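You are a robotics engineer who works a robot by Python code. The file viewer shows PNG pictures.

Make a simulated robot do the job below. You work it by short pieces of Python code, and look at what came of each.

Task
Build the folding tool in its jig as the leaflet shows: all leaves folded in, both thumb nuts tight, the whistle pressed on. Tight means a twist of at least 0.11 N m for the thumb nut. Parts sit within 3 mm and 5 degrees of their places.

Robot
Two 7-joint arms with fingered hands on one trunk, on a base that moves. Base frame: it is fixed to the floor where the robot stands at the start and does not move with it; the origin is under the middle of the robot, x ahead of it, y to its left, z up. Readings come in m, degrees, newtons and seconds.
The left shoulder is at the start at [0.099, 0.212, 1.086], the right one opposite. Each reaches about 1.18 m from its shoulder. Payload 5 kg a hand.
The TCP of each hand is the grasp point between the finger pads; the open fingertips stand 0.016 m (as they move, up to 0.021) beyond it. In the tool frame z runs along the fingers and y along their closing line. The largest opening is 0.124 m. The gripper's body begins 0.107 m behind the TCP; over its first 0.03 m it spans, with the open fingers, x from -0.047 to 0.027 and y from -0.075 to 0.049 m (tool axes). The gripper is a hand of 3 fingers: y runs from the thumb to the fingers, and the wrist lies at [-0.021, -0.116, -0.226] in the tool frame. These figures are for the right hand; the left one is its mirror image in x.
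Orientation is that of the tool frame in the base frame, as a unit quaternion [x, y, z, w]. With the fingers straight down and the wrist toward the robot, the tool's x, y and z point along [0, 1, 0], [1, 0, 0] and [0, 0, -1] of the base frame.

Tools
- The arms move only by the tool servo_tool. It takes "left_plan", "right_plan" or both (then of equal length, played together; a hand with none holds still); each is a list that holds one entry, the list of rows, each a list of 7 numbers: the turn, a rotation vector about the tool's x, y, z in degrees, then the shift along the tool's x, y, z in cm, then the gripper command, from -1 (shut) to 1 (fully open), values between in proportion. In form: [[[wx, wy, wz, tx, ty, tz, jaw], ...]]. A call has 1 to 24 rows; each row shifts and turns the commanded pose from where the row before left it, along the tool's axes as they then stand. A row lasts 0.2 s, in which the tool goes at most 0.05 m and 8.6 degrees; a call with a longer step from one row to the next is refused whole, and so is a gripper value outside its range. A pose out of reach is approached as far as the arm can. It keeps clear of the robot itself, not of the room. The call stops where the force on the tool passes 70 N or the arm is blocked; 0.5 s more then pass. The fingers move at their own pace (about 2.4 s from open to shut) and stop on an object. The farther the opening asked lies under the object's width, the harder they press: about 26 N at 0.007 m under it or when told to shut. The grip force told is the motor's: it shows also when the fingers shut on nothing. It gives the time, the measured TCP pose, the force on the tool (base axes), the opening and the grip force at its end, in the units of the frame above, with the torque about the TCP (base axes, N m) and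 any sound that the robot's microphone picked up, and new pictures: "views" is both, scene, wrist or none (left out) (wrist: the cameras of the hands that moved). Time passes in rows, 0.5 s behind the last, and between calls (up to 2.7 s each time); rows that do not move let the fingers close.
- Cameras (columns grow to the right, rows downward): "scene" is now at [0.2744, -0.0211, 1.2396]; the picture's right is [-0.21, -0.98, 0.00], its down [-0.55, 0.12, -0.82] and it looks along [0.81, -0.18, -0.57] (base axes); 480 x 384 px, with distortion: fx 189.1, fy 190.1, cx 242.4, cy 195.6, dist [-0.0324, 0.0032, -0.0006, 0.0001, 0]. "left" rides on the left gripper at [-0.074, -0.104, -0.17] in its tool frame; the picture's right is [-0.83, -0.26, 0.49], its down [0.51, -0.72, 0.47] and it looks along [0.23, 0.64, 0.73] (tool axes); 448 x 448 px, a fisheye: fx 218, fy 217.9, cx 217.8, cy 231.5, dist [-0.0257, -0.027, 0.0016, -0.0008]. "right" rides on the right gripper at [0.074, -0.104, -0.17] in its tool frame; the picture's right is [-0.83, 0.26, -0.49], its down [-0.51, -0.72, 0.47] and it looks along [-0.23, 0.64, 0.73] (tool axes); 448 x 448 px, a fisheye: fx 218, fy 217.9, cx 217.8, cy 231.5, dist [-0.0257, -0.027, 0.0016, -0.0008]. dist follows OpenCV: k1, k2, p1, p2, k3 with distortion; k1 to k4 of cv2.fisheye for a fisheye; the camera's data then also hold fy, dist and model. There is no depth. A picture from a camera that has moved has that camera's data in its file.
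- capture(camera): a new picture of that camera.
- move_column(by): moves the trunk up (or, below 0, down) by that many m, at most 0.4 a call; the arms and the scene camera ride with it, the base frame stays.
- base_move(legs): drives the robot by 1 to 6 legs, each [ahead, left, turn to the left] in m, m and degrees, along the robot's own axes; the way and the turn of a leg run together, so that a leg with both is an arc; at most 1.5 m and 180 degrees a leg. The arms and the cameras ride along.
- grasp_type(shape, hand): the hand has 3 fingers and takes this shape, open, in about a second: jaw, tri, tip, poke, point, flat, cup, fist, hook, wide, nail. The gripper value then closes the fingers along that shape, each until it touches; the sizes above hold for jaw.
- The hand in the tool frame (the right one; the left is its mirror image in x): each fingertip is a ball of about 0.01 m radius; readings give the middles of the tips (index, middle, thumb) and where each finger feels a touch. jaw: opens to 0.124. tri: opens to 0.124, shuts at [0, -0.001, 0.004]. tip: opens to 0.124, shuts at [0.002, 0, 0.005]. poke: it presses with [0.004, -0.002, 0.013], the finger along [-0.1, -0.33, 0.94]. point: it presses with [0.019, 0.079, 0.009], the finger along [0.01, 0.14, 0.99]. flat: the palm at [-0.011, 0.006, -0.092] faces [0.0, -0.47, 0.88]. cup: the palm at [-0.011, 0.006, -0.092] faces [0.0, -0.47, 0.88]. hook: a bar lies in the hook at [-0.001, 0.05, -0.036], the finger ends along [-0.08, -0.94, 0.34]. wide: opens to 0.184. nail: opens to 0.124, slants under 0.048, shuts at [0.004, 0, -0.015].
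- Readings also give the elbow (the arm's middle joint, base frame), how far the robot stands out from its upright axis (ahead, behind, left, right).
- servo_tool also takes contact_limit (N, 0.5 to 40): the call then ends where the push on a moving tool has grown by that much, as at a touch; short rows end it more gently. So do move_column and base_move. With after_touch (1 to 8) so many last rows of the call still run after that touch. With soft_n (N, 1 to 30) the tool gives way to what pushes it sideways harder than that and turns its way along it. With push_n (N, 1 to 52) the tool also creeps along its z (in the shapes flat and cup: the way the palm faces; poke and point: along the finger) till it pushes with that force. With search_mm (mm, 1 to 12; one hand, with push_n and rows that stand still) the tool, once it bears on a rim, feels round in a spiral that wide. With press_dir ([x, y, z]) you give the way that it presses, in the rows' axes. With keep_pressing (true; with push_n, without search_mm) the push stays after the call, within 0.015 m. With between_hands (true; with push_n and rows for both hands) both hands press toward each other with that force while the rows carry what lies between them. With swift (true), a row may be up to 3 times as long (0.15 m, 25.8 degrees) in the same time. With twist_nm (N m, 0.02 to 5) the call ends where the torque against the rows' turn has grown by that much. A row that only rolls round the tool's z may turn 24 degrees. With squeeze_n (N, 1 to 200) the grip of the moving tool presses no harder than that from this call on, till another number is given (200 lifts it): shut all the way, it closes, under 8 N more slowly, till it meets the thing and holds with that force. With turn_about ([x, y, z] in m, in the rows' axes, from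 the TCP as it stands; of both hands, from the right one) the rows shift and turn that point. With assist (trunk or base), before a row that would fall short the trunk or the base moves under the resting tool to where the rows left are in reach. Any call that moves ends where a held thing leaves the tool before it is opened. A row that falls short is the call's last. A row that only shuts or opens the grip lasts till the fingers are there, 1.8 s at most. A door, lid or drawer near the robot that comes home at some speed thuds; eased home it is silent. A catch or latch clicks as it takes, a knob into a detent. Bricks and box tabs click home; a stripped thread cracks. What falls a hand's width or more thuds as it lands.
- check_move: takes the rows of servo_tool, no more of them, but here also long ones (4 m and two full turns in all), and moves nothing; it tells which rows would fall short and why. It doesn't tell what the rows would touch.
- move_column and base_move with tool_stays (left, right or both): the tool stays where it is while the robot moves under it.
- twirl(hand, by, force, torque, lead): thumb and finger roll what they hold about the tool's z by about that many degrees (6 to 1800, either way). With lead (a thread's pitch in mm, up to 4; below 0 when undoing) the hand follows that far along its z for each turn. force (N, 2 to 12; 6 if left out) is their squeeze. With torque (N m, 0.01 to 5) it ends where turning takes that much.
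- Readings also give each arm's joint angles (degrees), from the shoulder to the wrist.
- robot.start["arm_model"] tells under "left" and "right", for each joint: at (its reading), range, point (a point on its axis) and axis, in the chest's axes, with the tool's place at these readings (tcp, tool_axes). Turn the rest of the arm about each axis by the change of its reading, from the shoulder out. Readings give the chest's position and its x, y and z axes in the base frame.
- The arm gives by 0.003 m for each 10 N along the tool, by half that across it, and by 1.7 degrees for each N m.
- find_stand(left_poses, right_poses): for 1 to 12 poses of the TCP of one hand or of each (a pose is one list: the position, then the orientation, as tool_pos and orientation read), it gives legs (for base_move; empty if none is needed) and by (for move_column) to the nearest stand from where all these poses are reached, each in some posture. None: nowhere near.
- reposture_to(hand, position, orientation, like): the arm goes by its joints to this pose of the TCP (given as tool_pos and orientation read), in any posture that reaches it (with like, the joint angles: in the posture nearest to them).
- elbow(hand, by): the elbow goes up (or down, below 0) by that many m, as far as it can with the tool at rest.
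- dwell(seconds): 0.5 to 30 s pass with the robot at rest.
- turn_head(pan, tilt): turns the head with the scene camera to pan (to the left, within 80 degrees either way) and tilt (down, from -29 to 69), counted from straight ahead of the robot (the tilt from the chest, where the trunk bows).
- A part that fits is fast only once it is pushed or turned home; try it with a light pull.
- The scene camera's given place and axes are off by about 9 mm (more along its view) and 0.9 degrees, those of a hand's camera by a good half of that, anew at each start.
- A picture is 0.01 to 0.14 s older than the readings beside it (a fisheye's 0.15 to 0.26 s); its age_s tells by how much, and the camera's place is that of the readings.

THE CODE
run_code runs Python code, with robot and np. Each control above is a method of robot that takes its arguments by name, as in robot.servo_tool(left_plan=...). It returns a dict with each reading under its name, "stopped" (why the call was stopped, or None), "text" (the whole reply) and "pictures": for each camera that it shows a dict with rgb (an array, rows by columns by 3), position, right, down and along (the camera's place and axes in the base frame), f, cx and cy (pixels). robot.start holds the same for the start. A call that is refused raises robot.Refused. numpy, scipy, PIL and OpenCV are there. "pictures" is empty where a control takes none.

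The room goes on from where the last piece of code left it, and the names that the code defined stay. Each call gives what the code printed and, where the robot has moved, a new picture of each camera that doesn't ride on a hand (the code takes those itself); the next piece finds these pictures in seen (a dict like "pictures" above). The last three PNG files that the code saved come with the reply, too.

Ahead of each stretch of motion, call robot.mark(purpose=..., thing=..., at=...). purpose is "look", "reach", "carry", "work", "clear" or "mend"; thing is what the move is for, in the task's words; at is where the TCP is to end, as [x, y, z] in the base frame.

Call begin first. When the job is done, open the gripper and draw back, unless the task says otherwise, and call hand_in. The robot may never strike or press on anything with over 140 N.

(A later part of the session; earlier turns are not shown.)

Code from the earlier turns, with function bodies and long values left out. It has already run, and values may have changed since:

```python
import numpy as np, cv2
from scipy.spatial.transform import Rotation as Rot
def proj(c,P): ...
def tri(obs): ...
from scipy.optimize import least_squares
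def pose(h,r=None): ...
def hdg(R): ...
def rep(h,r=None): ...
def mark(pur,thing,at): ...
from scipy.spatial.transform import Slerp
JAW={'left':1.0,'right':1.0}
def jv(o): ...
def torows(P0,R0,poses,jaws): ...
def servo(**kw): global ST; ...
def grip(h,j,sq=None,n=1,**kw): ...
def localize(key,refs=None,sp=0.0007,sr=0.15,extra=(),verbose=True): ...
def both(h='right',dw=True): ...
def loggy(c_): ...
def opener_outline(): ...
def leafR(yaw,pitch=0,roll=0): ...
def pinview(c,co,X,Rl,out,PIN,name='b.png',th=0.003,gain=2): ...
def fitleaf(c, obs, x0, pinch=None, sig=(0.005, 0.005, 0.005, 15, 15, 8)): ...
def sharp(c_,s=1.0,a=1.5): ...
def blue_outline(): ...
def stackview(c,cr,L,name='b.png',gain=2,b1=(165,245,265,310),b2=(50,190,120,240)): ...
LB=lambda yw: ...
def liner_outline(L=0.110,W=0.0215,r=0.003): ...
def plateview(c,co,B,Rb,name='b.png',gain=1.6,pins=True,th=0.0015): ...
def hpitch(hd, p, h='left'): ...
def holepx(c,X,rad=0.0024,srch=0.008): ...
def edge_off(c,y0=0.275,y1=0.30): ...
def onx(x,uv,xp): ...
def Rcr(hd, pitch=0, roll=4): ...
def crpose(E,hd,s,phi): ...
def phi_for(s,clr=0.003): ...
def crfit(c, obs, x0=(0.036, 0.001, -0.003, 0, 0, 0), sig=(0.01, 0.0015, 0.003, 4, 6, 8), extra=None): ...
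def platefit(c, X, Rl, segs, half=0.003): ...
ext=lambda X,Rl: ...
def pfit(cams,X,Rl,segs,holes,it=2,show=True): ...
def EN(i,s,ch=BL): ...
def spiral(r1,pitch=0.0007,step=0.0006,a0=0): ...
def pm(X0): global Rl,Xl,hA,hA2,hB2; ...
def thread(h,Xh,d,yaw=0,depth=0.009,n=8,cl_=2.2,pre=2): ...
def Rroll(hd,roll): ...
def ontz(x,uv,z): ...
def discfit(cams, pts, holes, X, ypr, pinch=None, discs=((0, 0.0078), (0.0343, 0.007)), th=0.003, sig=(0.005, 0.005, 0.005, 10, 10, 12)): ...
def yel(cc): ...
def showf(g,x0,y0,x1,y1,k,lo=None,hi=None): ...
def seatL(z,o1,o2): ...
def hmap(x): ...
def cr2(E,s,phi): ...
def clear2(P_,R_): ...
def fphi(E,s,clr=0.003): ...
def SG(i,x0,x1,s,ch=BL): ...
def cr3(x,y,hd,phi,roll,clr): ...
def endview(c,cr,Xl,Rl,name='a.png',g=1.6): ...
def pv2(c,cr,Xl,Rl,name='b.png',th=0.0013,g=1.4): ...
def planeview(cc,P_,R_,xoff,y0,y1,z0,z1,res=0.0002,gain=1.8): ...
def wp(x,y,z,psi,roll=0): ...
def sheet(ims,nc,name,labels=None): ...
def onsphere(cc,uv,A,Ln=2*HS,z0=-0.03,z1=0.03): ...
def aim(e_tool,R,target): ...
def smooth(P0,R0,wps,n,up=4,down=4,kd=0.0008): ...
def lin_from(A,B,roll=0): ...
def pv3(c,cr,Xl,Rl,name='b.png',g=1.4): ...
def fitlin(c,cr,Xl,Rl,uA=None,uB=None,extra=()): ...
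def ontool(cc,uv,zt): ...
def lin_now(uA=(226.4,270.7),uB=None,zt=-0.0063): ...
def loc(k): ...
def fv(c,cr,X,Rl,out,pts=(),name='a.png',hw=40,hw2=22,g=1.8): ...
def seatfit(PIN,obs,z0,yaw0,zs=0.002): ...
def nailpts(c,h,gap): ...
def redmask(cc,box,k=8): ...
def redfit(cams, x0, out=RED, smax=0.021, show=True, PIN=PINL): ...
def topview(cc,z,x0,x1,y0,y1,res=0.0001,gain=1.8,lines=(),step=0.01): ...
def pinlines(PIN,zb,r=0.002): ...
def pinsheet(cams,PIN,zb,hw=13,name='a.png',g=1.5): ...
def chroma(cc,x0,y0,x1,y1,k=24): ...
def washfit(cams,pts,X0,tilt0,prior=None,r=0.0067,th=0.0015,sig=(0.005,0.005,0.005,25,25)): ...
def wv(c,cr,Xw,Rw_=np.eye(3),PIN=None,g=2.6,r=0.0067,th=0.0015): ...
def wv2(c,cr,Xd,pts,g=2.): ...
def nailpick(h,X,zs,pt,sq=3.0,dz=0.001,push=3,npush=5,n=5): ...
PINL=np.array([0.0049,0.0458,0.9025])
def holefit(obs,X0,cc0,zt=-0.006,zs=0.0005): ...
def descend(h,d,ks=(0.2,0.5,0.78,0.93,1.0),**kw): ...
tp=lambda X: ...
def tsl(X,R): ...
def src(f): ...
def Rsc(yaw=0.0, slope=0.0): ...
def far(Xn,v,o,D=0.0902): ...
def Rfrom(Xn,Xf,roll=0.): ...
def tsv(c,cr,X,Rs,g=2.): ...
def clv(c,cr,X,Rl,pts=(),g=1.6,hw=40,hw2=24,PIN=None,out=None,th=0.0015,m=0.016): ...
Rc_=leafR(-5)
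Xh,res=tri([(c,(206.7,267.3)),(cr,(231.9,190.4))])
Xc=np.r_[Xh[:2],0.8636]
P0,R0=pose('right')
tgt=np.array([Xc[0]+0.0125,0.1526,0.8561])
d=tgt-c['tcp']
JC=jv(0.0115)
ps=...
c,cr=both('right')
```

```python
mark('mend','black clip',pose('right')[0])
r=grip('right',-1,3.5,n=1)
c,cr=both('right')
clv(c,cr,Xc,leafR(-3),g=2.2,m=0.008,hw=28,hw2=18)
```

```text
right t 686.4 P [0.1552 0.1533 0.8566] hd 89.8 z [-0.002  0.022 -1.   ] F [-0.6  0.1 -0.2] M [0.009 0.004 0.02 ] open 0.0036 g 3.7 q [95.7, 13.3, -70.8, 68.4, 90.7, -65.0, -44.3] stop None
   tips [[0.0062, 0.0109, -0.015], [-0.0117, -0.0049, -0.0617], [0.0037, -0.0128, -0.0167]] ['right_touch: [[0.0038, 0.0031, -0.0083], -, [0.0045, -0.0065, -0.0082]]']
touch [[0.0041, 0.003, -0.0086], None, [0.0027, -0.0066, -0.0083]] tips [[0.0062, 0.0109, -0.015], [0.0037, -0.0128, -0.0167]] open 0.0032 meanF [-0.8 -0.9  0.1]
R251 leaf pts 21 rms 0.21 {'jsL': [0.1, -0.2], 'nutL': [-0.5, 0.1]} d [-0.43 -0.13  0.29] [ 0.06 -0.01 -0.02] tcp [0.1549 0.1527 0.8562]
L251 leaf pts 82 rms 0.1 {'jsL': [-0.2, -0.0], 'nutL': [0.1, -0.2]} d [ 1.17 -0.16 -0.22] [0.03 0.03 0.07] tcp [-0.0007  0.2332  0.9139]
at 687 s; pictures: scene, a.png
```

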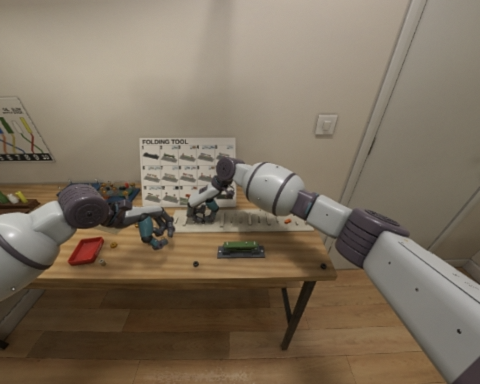

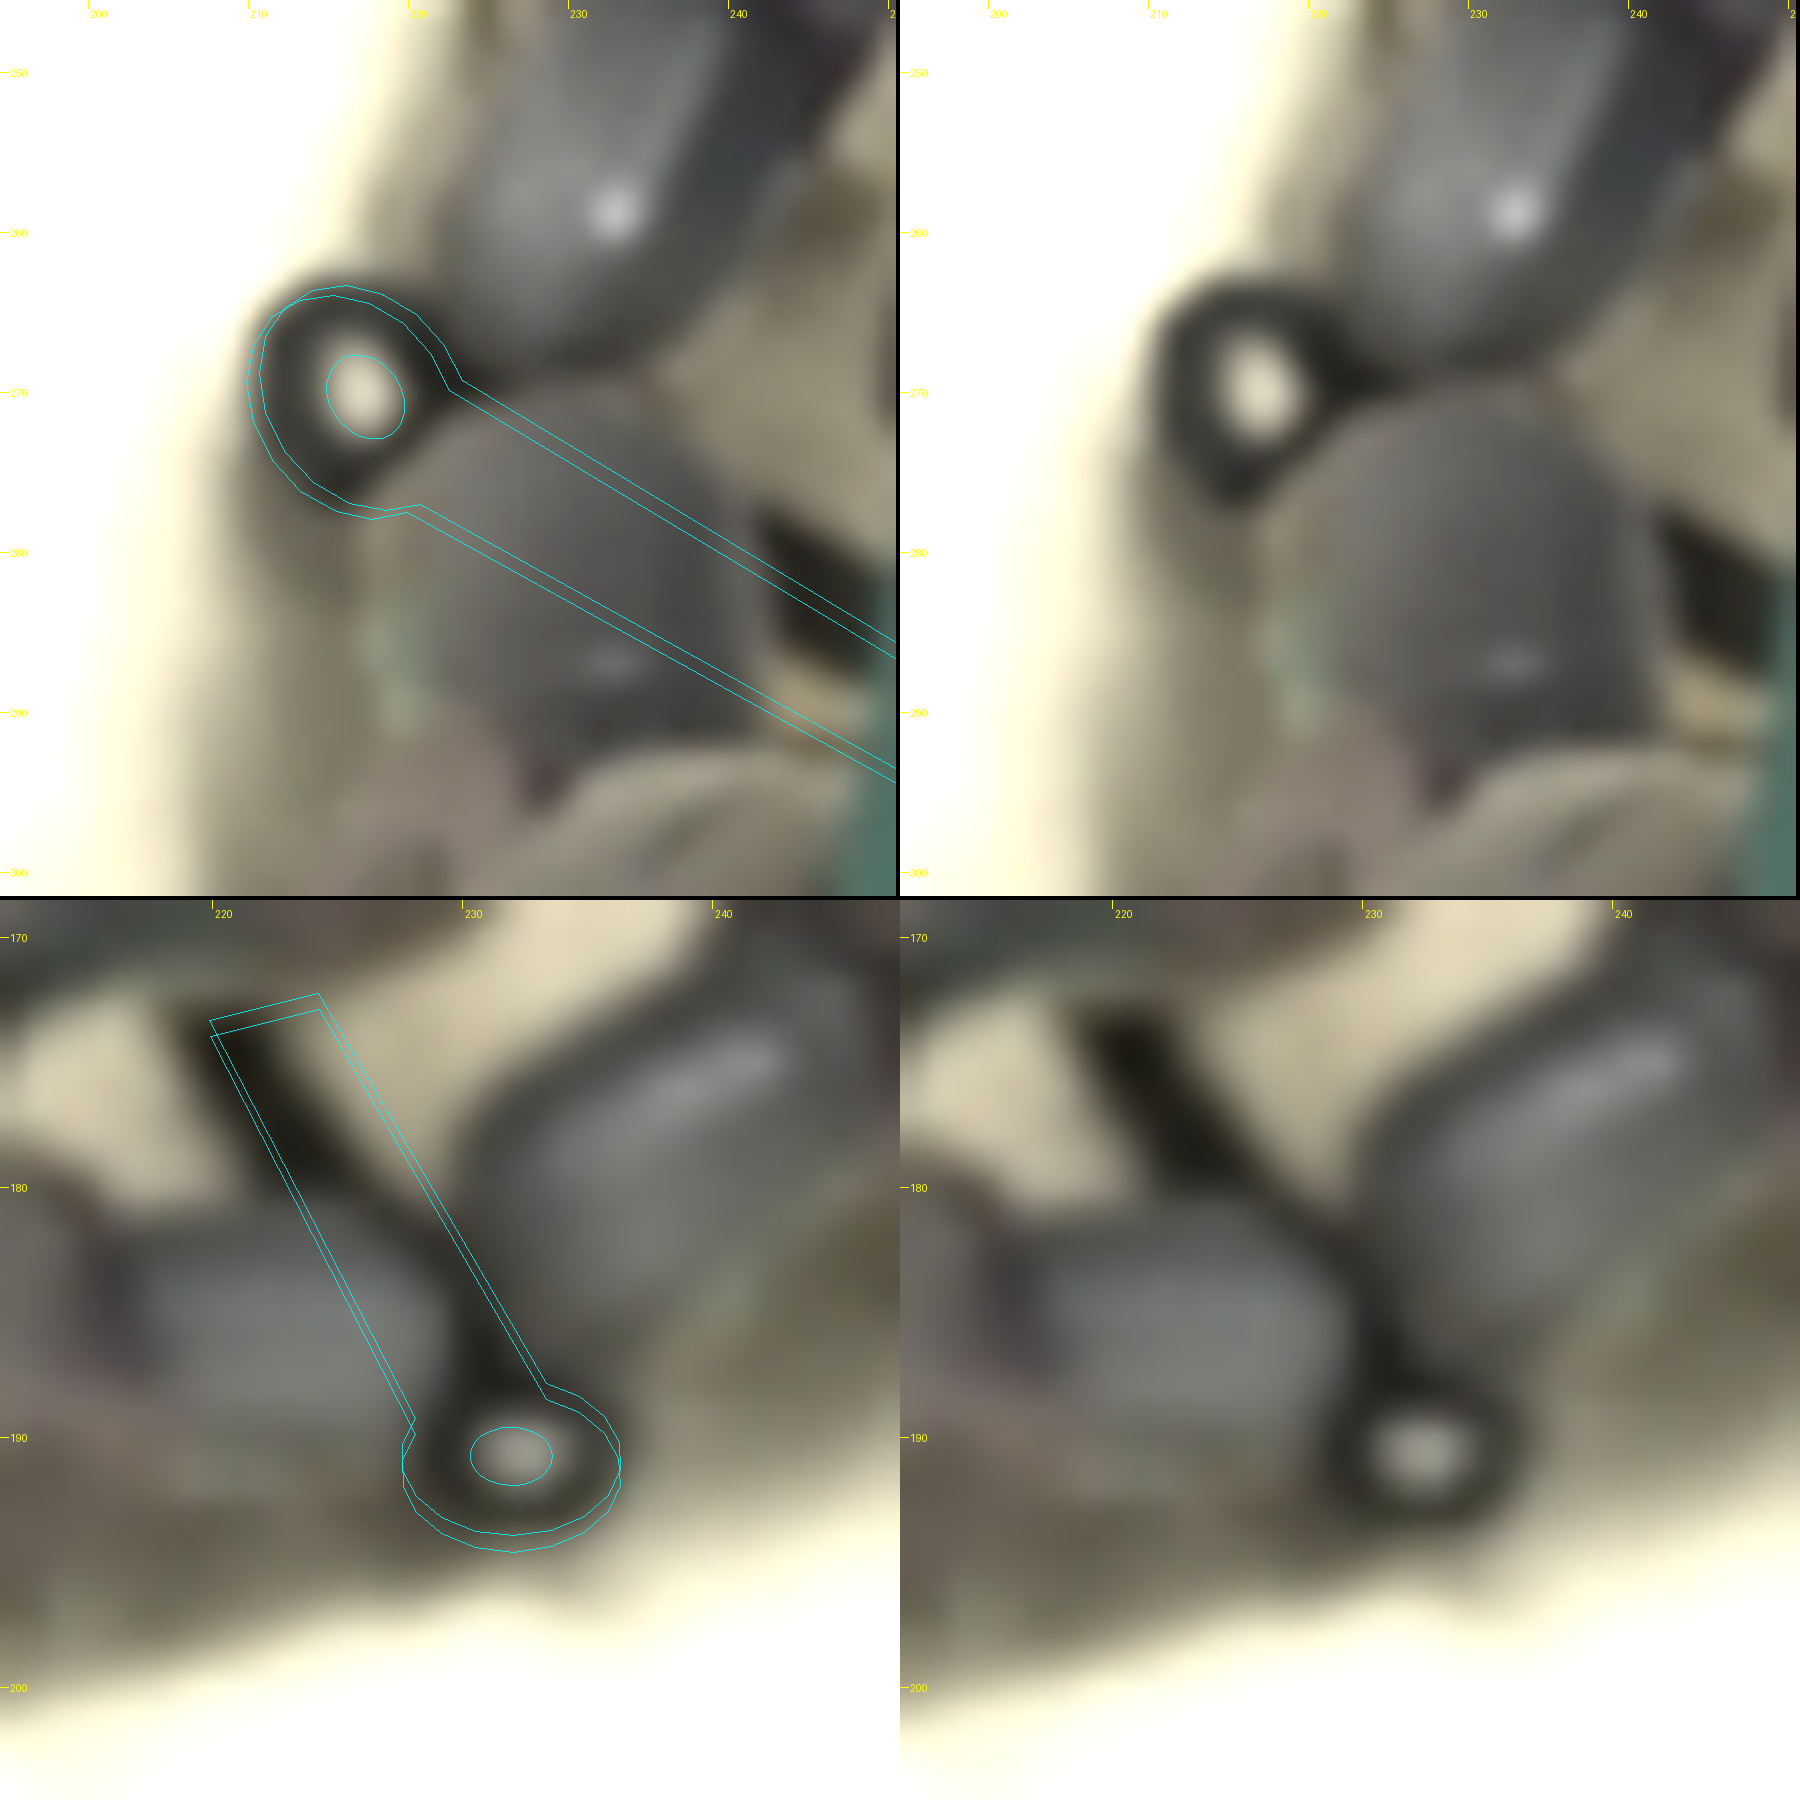

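```python
P0,R0=pose('right')
mark('carry','black clip',P0+[0,0,0.016])
ps=[(P0+[0,0,z],R0) for z in(0.001,0.0025,0.005,0.0085,0.0125,0.016)]
r=servo(right_plan=[torows(P0,R0,ps,[-1.]*6)]);rep('right')
c,cr=both('right')
Xc=c['tcp']+c['Rt']@np.array([0.0131,-0.0025,-0.0078]);Rc_=leafR(1)
clv(c,cr,Xc,Rc_,g=1.9,m=0.012,hw=32,hw2=20)
```

```text
right t 688.3 P [0.1538 0.1539 0.872 ] hd 89.8 z [-0.002  0.022 -1.   ] F [-0.1 -0.7  0.7] M [-0.002 -0.022  0.   ] open 0.0029 g 4.0 q [96.5, 13.4, -70.3, 69.1, 90.8, -65.9, -43.3] stop None
touch [[0.004, 0.0025, -0.0074], None, [0.0042, -0.0064, -0.0088]] tips [[0.0062, 0.0109, -0.015], [0.0015, -0.0129, -0.017]] open 0.0029 meanF [ 0.1  0.3 -0.7]
R252 leaf pts 26 rms 0.15 {'jsL': [0.1, -0.2], 'nutL': [-0.4, 0.2]} d [ 0.43 -0.1   0.12] [ 0.03  0.03 -0.11] tcp [0.1547 0.1529 0.8718]
L252 leaf pts 79 rms 0.1 {'jsL': [-0.2, -0.1], 'nutL': [0.1, -0.1]} d [ 1.12 -0.14 -0.15] [0.03 0.04 0.07] tcp [-0.0007  0.2333  0.9139]
at 689 s; pictures: scene, a.png
```

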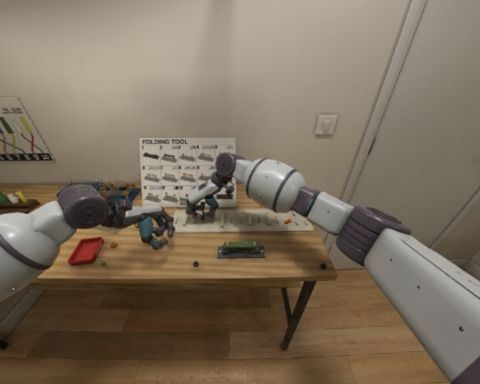

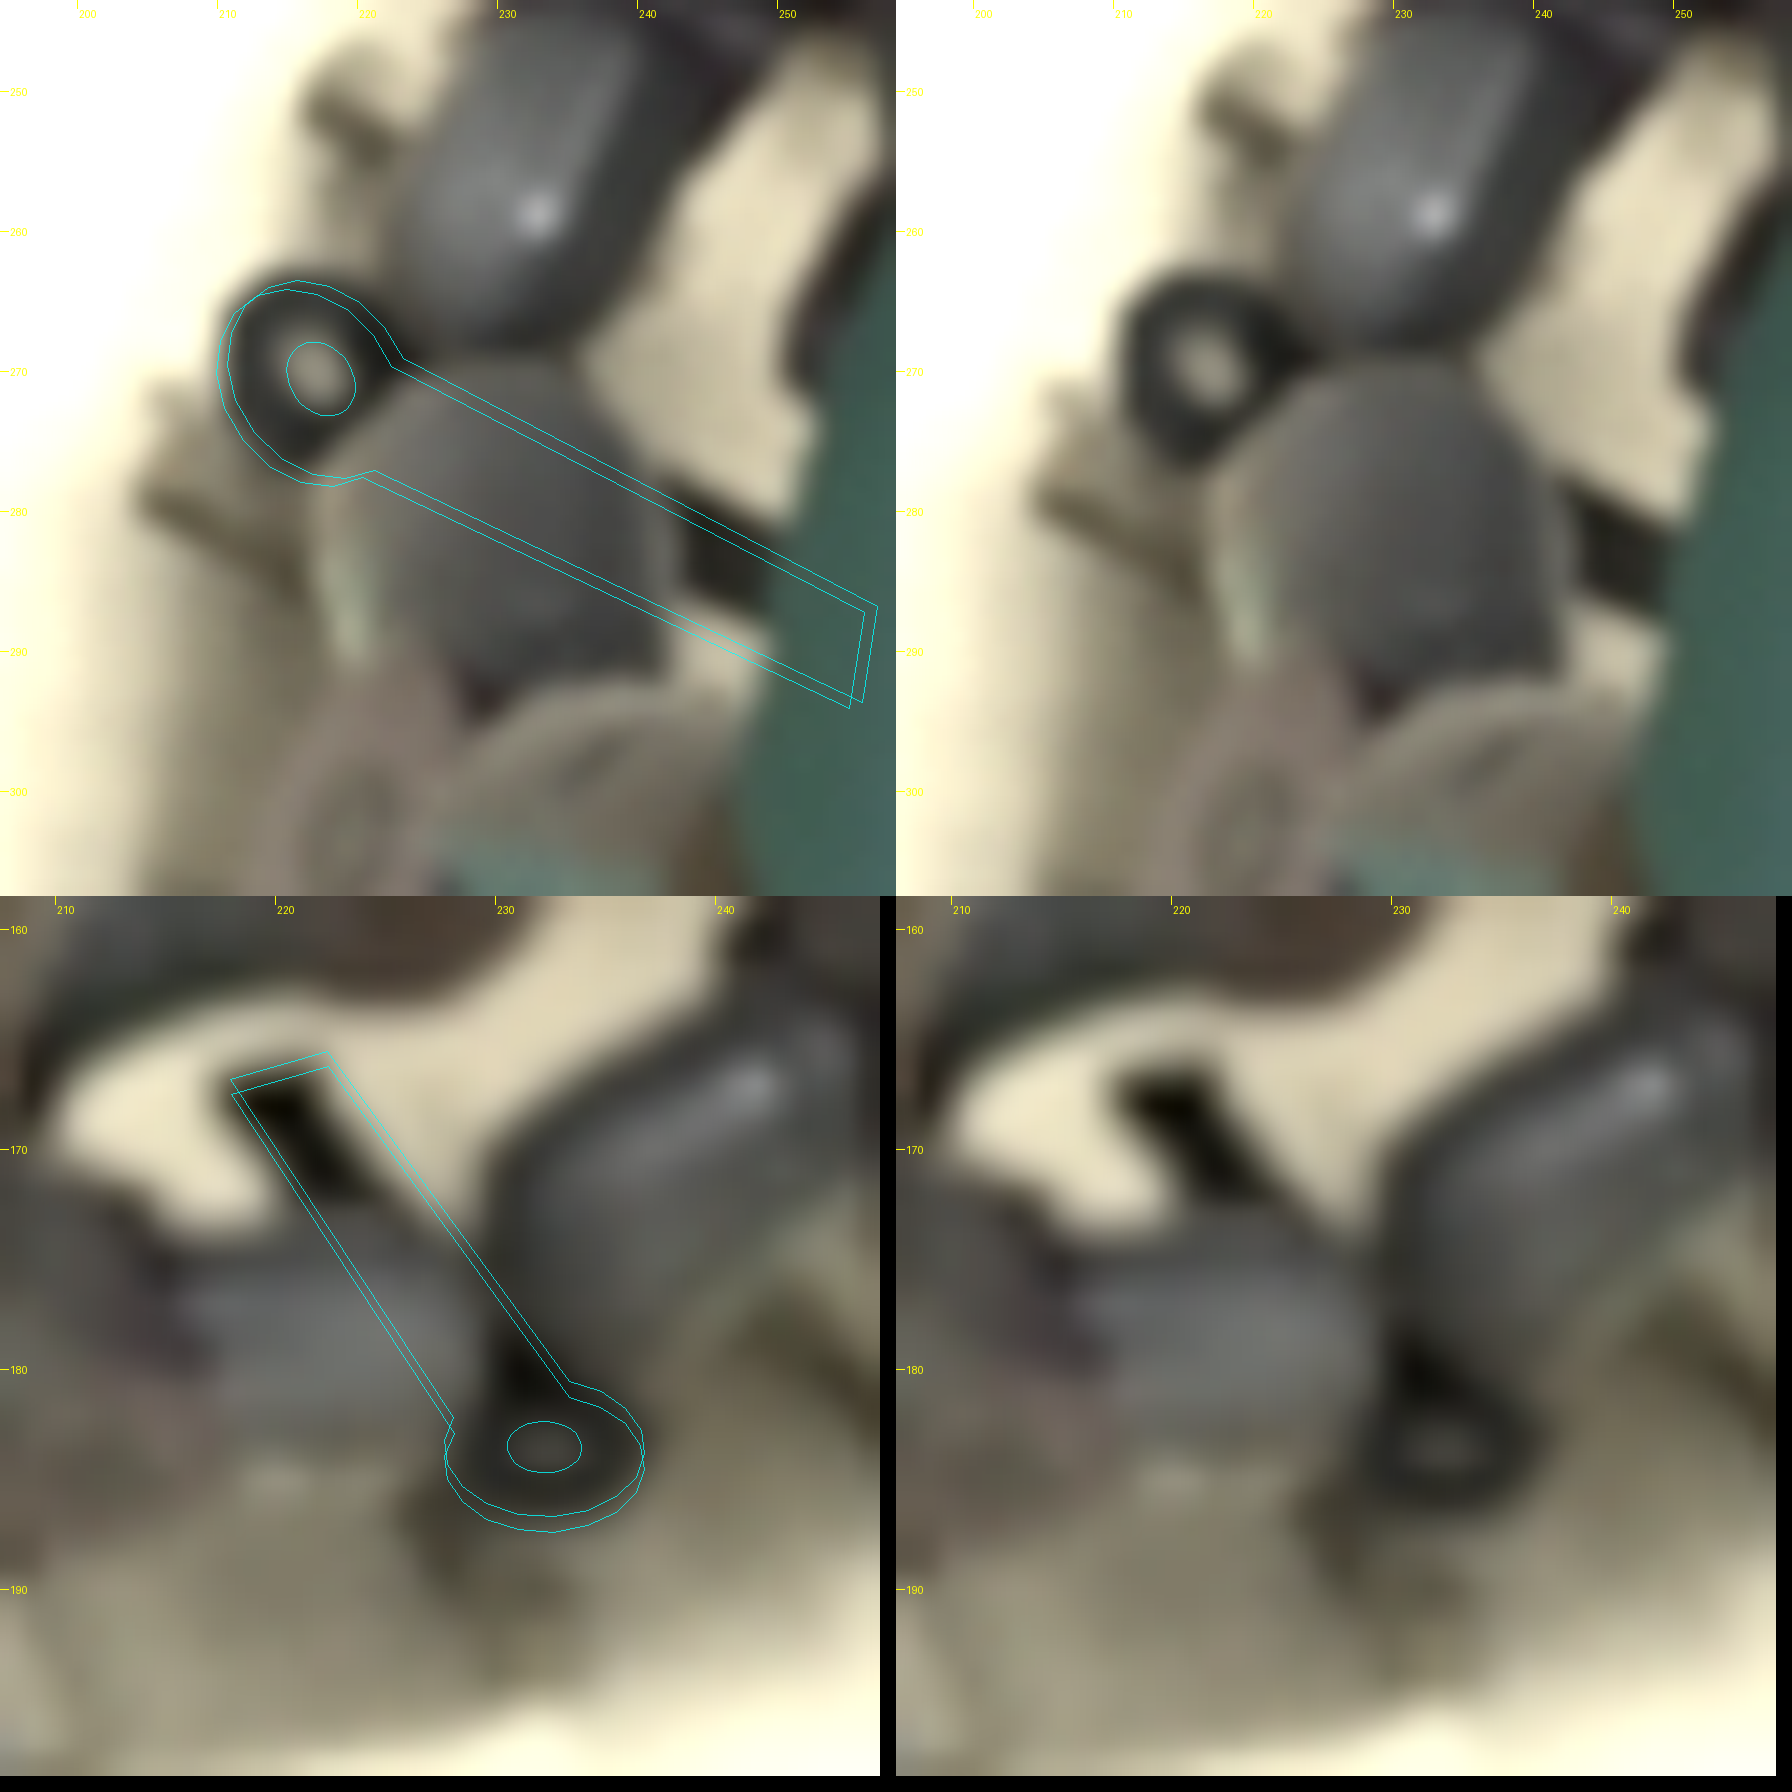

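```python
HC=np.array([0.0131,-0.0024,-0.0081]);RC_=c['Rt'].T@leafR(1.8)
R1=leafR(-90)@RC_.T;Xh=np.r_[0.0044,0.0458,0.9105];P1=Xh-R1@HC;print(P1,hdg(R1))
P0,R0=pose('right');sl=Slerp([0,1],Rot.from_matrix([R0,R1]))
wps=[(P0+[-0.012,-0.008,0.025],sl(0.1).as_matrix()),(np.array([0.075,0.09,0.928]),sl(0.55).as_matrix()),(P1+[0.004,0.003,0.013],sl(0.97).as_matrix()),(P1,R1)]
ps=smooth(P0,R0,wps,22,up=4,down=5,kd=0.0012)
rows=torows(P0,R0,ps,[-1.]*len(ps));print(np.linalg.norm(np.array(rows)[:,:3],axis=1).max())
mark('carry','black clip',P1)
r=servo(right_plan=[rows]);rep('right');print(((pose('right')[0]-P1)*1000).round(1))
c,cr=both('right')
Xc=c['tcp']+c['Rt']@HC;Rc_=c['Rt']@RC_;print(Xc,Rc_[:,0])
clv(c,cr,Xc,Rc_,g=2.4,m=0.010,hw=30,hw2=19,PIN=PINL)
```

```text
[0.0065 0.0326 0.9025] -2.060918097277625
5.683359051285722
right t 693.5 P [0.0064 0.0313 0.9013] hd -2.2 z [ 0.025 -0.003 -1.   ] F [-0.5 -0.6 -1. ] M [-0.021 -0.03  -0.03 ] open 0.0014 g 3.1 q [91.3, 29.5, -75.2, 120.5, 31.3, -98.1, 80.6] stop None
[-0.1 -1.3 -1.2]
touch [[0.0041, 0.0031, -0.0072], None, [0.005, -0.0066, -0.0066]] tips [[0.0057, 0.0103, -0.0143], [0.0037, -0.0114, -0.0176]] open 0.0014 meanF [ 0.1  0.  -0.2]
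R253 leaf pts 77 rms 0.1 {'jsL': [-0.0, -0.6], 'nutL': [0.0, 0.2]} d [ 0.43 -0.76 -0.2 ] [0.09 0.06 0.13] tcp [0.007  0.0308 0.9014]
L253 leaf pts 92 rms 0.09 {'jsL': [-0.1, -0.0], 'nutL': [0.0, -0.2]} d [ 0.99 -0.24 -0.02] [0.03 0.04 0.06] tcp [-0.0008  0.2332  0.9141]
[0.0049 0.044  0.9094] [ 0.0025 -1.      0.001 ]
at 694 s; pictures: scene, a.png
```

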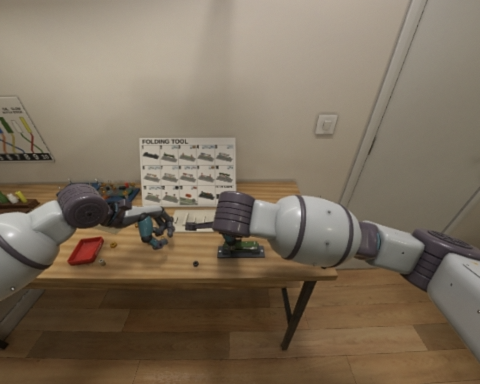

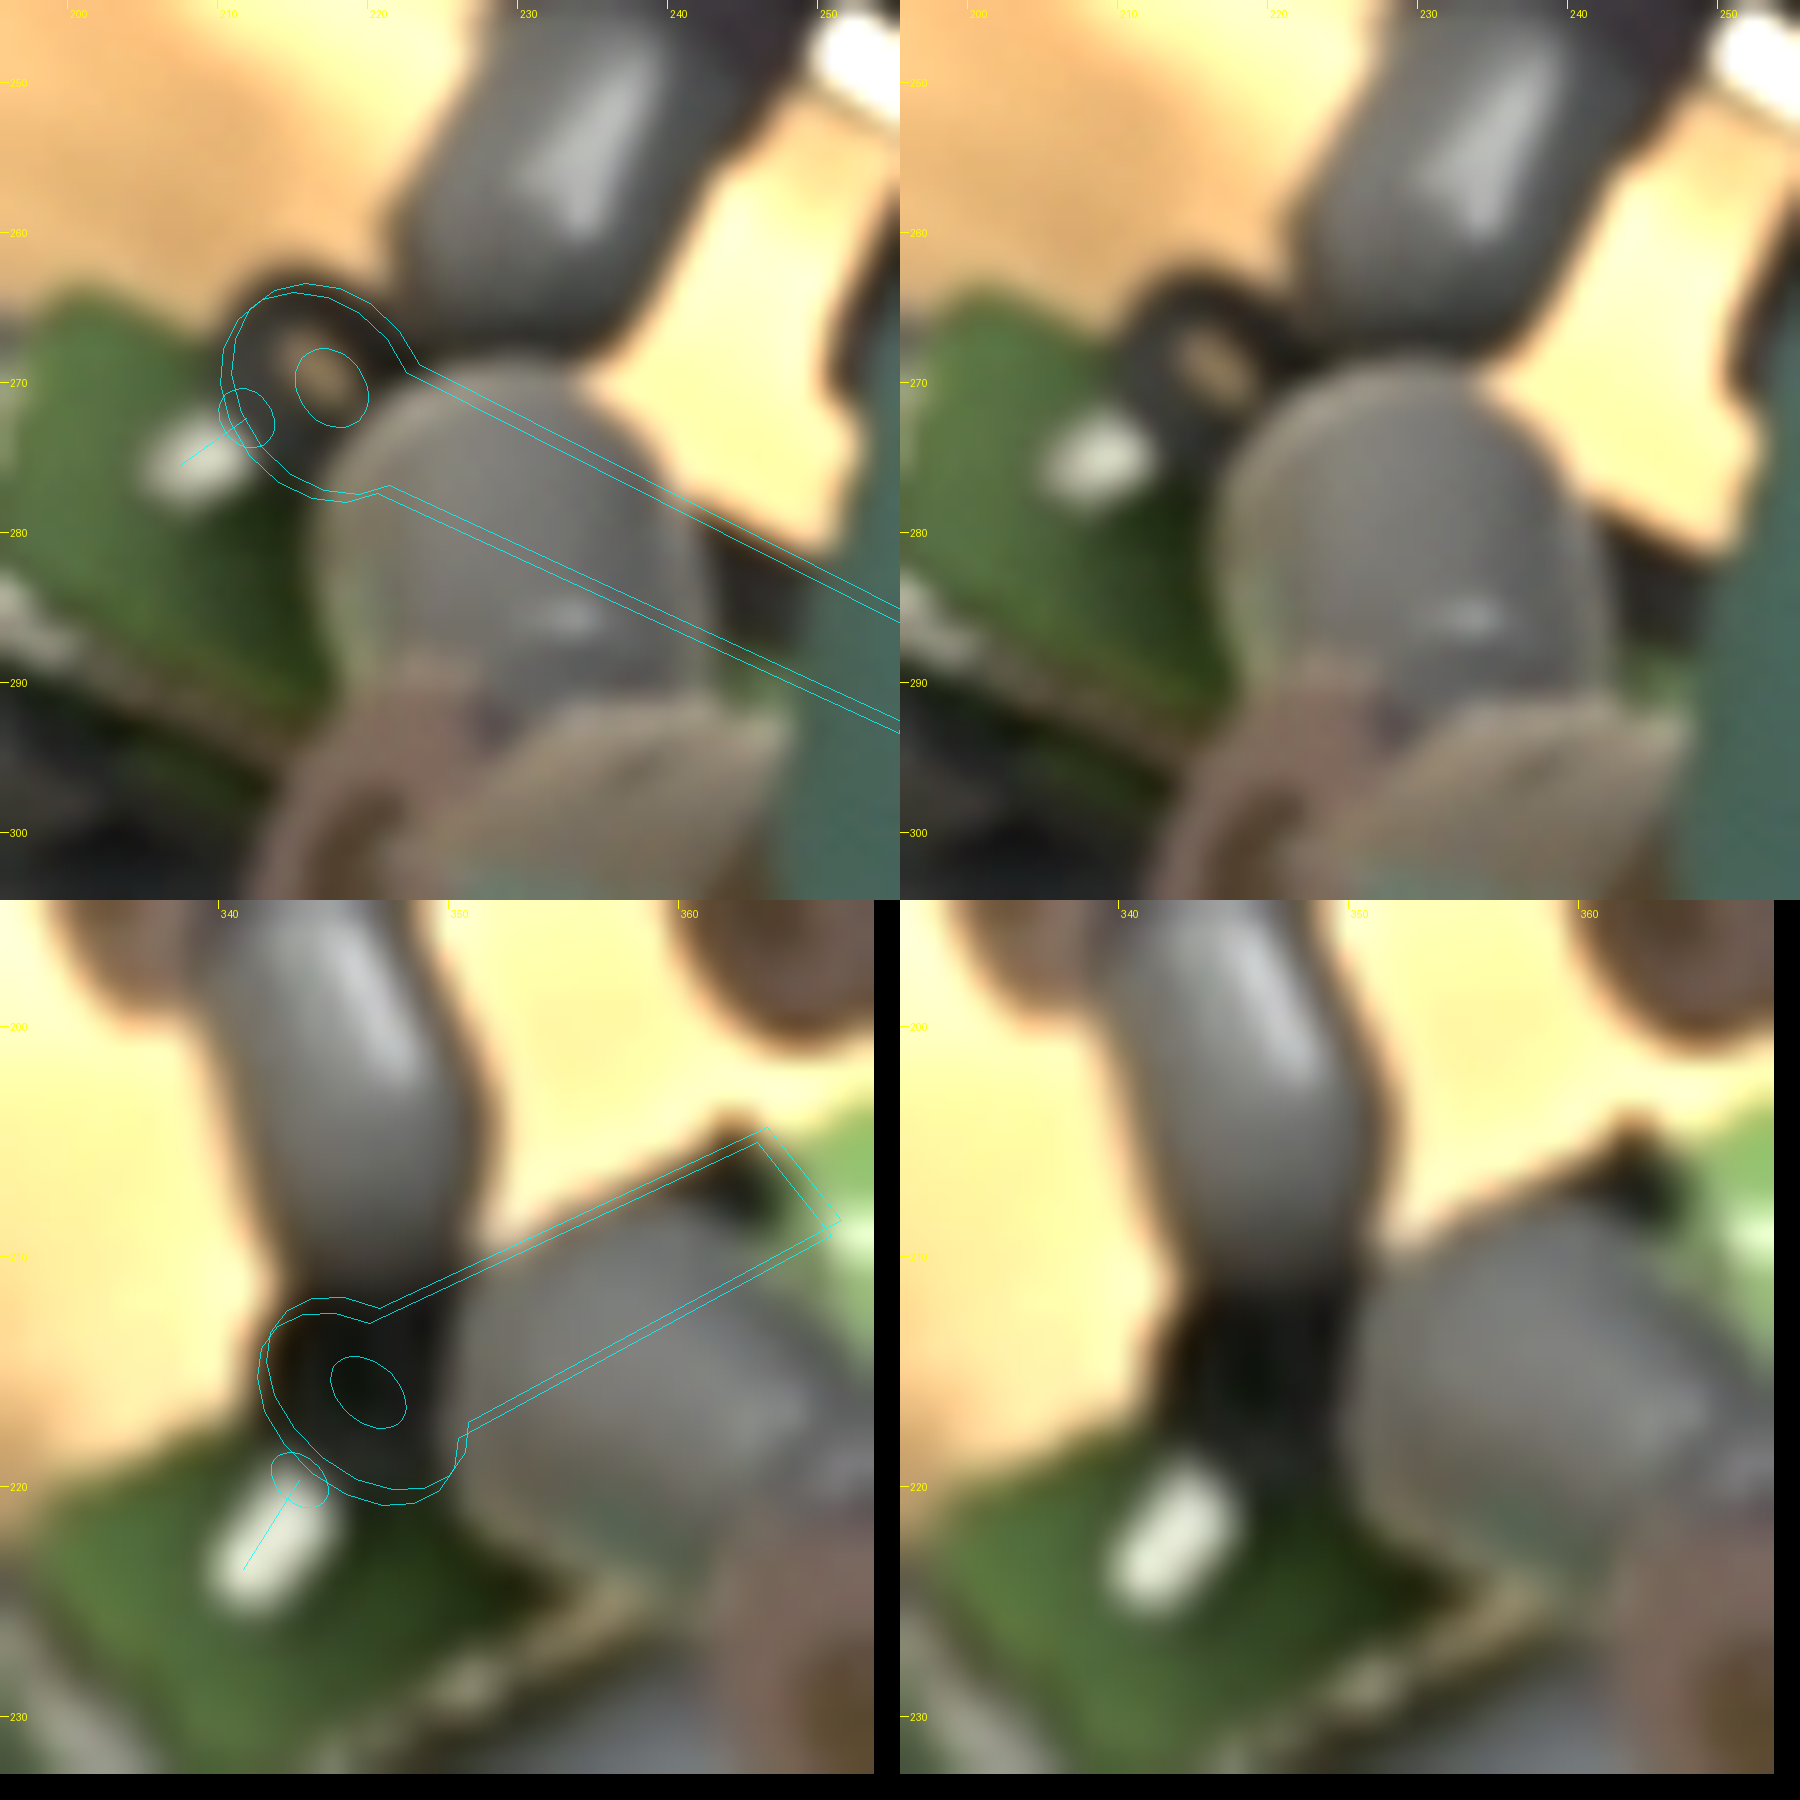

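```python
def pincen(cc,PIN,z0,z1,rad=4.0,thr=0.45):
    # centroid of the bright, grey pin between heights z0..z1
    im=cc['rgb'].astype(float);a=proj(cc,np.r_[PIN[:2],z0]);b=proj(cc,np.r_[PIN[:2],z1]);m=(a+b)/2
    U,V=np.meshgrid(np.arange(int(m[0])-8,int(m[0])+9),np.arange(int(m[1])-8,int(m[1])+9))
    e=(b-a)/np.linalg.norm(b-a);n=np.array([-e[1],e[0]]);s=(U-m[0])*e[0]+(V-m[1])*e[1];t=(U-m[0])*n[0]+(V-m[1])*n[1]
    B=im[V,U,2];ok=(abs(s)<=np.linalg.norm(b-a)/2)&(abs(t)<rad);lo=np.percentile(B[ok],10);W=np.clip(B-lo-0.15*(B[ok].max()-lo),0,None)*ok
    return m+n*(W*t).sum()/W.sum(),n,(z0+z1)/2
def pinfit(cams,PIN,zs):
    ob=[pincen(cc,PIN,*z) for cc,z in zip(cams,zs)]
    f=lambda x:[(proj(cc,np.r_[x,z])-m)@n for cc,(m,n,z) in zip(cams,ob)]
    r_=least_squares(f,PIN[:2],x_scale=1e-3);return np.r_[r_.x,PIN[2]]
PL=pinfit([c,cr],PINL,[(0.893,0.898),(0.893,0.900)]);print(PL)
for k in('R245','R244'):
    a,b=localize(k,verbose=False),localize('L'+k[1:],verbose=False);print(k,pinfit([a,b],PINL,[(0.894,0.901),(0.894,0.901)] if k=='R245' else [(0.898,0.902)]*2))
for zt in(-0.007,-0.0075,-0.008):
    Xh=ontool(c,(216.6,269.5),zt);print(zt,Xh,((Xh-c['tcp'])@c['Rt']).round(4),proj(cr,Xh))
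Xc=ontool(c,(216.6,269.5),-0.0075)
clv(c,cr,Xc,leafR(-89),g=3.5,m=0.002,hw=14,hw2=10,PIN=PL)
```

```text
[0.0043 0.0458 0.9025]
R245 [0.0045 0.0456 0.9025]
R244 [0.0042 0.0461 0.9025]
-0.007 [0.0064 0.0444 0.9083] [ 0.0136 -0.0009 -0.007 ] [345.1571 215.9771]
-0.0075 [0.0061 0.0446 0.9088] [ 0.0138 -0.0012 -0.0075] [345.3372 215.9784]
-0.008 [0.0058 0.0449 0.9093] [ 0.014  -0.0016 -0.008 ] [345.518  215.9797]
at 694 s; pictures: a.png
```

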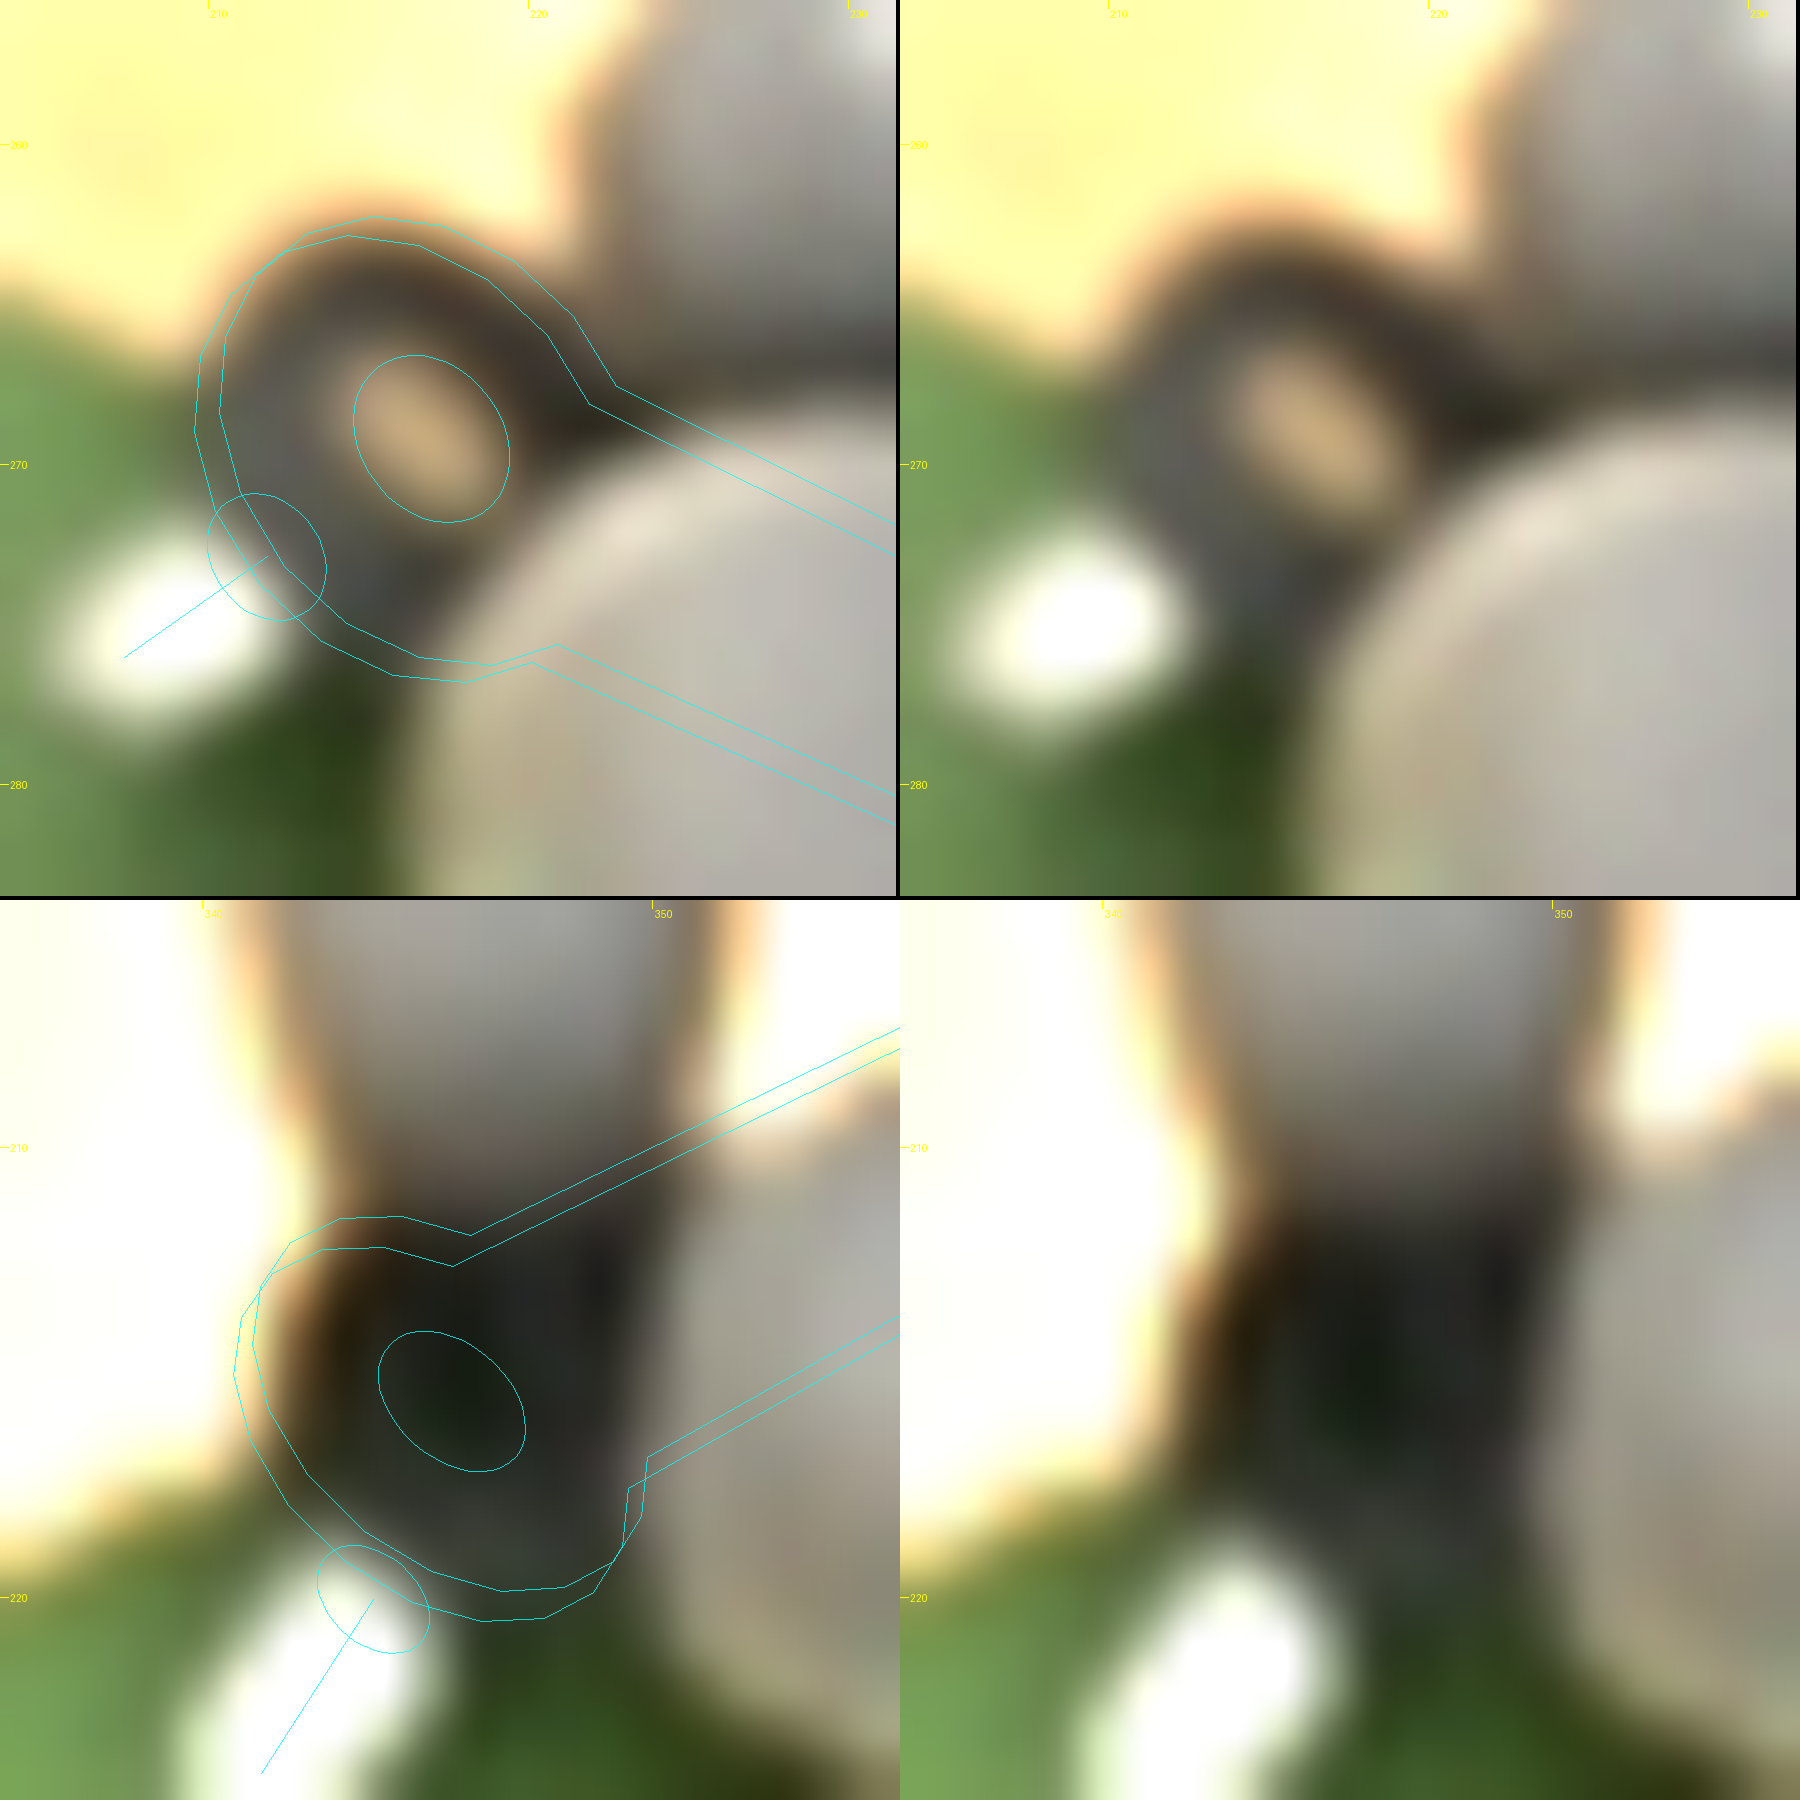

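```python
Xc=ontool(c,(216.6,269.4),-0.008);HC=(Xc-c['tcp'])@c['Rt'];d=np.r_[PL[:2],0.9048]-Xc;print(d*1000)
mark('carry','black clip',pose('right')[0]+d)
r=descend('right',d,ks=(0.35,0.75,1.0),contact_limit=2.0)
c,cr=both('right')
Xc=c['tcp']+c['Rt']@HC;print(Xc,PL)
clv(c,cr,Xc,leafR(-89),g=3.5,m=0.002,hw=14,hw2=10,PIN=PL)
```

```text
[-1.5352  0.8864 -4.5128]
right t 695.1 P [0.0056 0.0317 0.898 ] hd -2.0 z [ 0.028 -0.005 -1.   ] F [-0.2  0.1 -0.3] M [0.009 0.004 0.   ] open 0.0014 g 3.3 q [90.9, 29.4, -75.4, 120.4, 30.8, -98.0, 80.7] stop None
touch [[0.0035, 0.0028, -0.0067], None, [0.0051, -0.0075, -0.007]] tips [[0.0057, 0.0103, -0.0143], [0.0037, -0.0114, -0.0176]] open 0.0014 meanF [ 0.4 -0.1  0.1]
R254 leaf pts 75 rms 0.11 {'jsL': [-0.1, -0.6], 'nutL': [0.0, 0.1]} d [ 1.31  0.11 -0.27] [0.19 0.1  0.01] tcp [0.0057 0.032  0.897 ]
L254 leaf pts 92 rms 0.09 {'jsL': [-0.1, -0.0], 'nutL': [0.0, -0.2]} d [ 1.02 -0.16 -0.07] [0.03 0.05 0.07] tcp [-0.0008  0.2332  0.914 ]
[0.0045 0.046  0.9049] [0.0043 0.0458 0.9025]
at 696 s; pictures: scene, a.png
```

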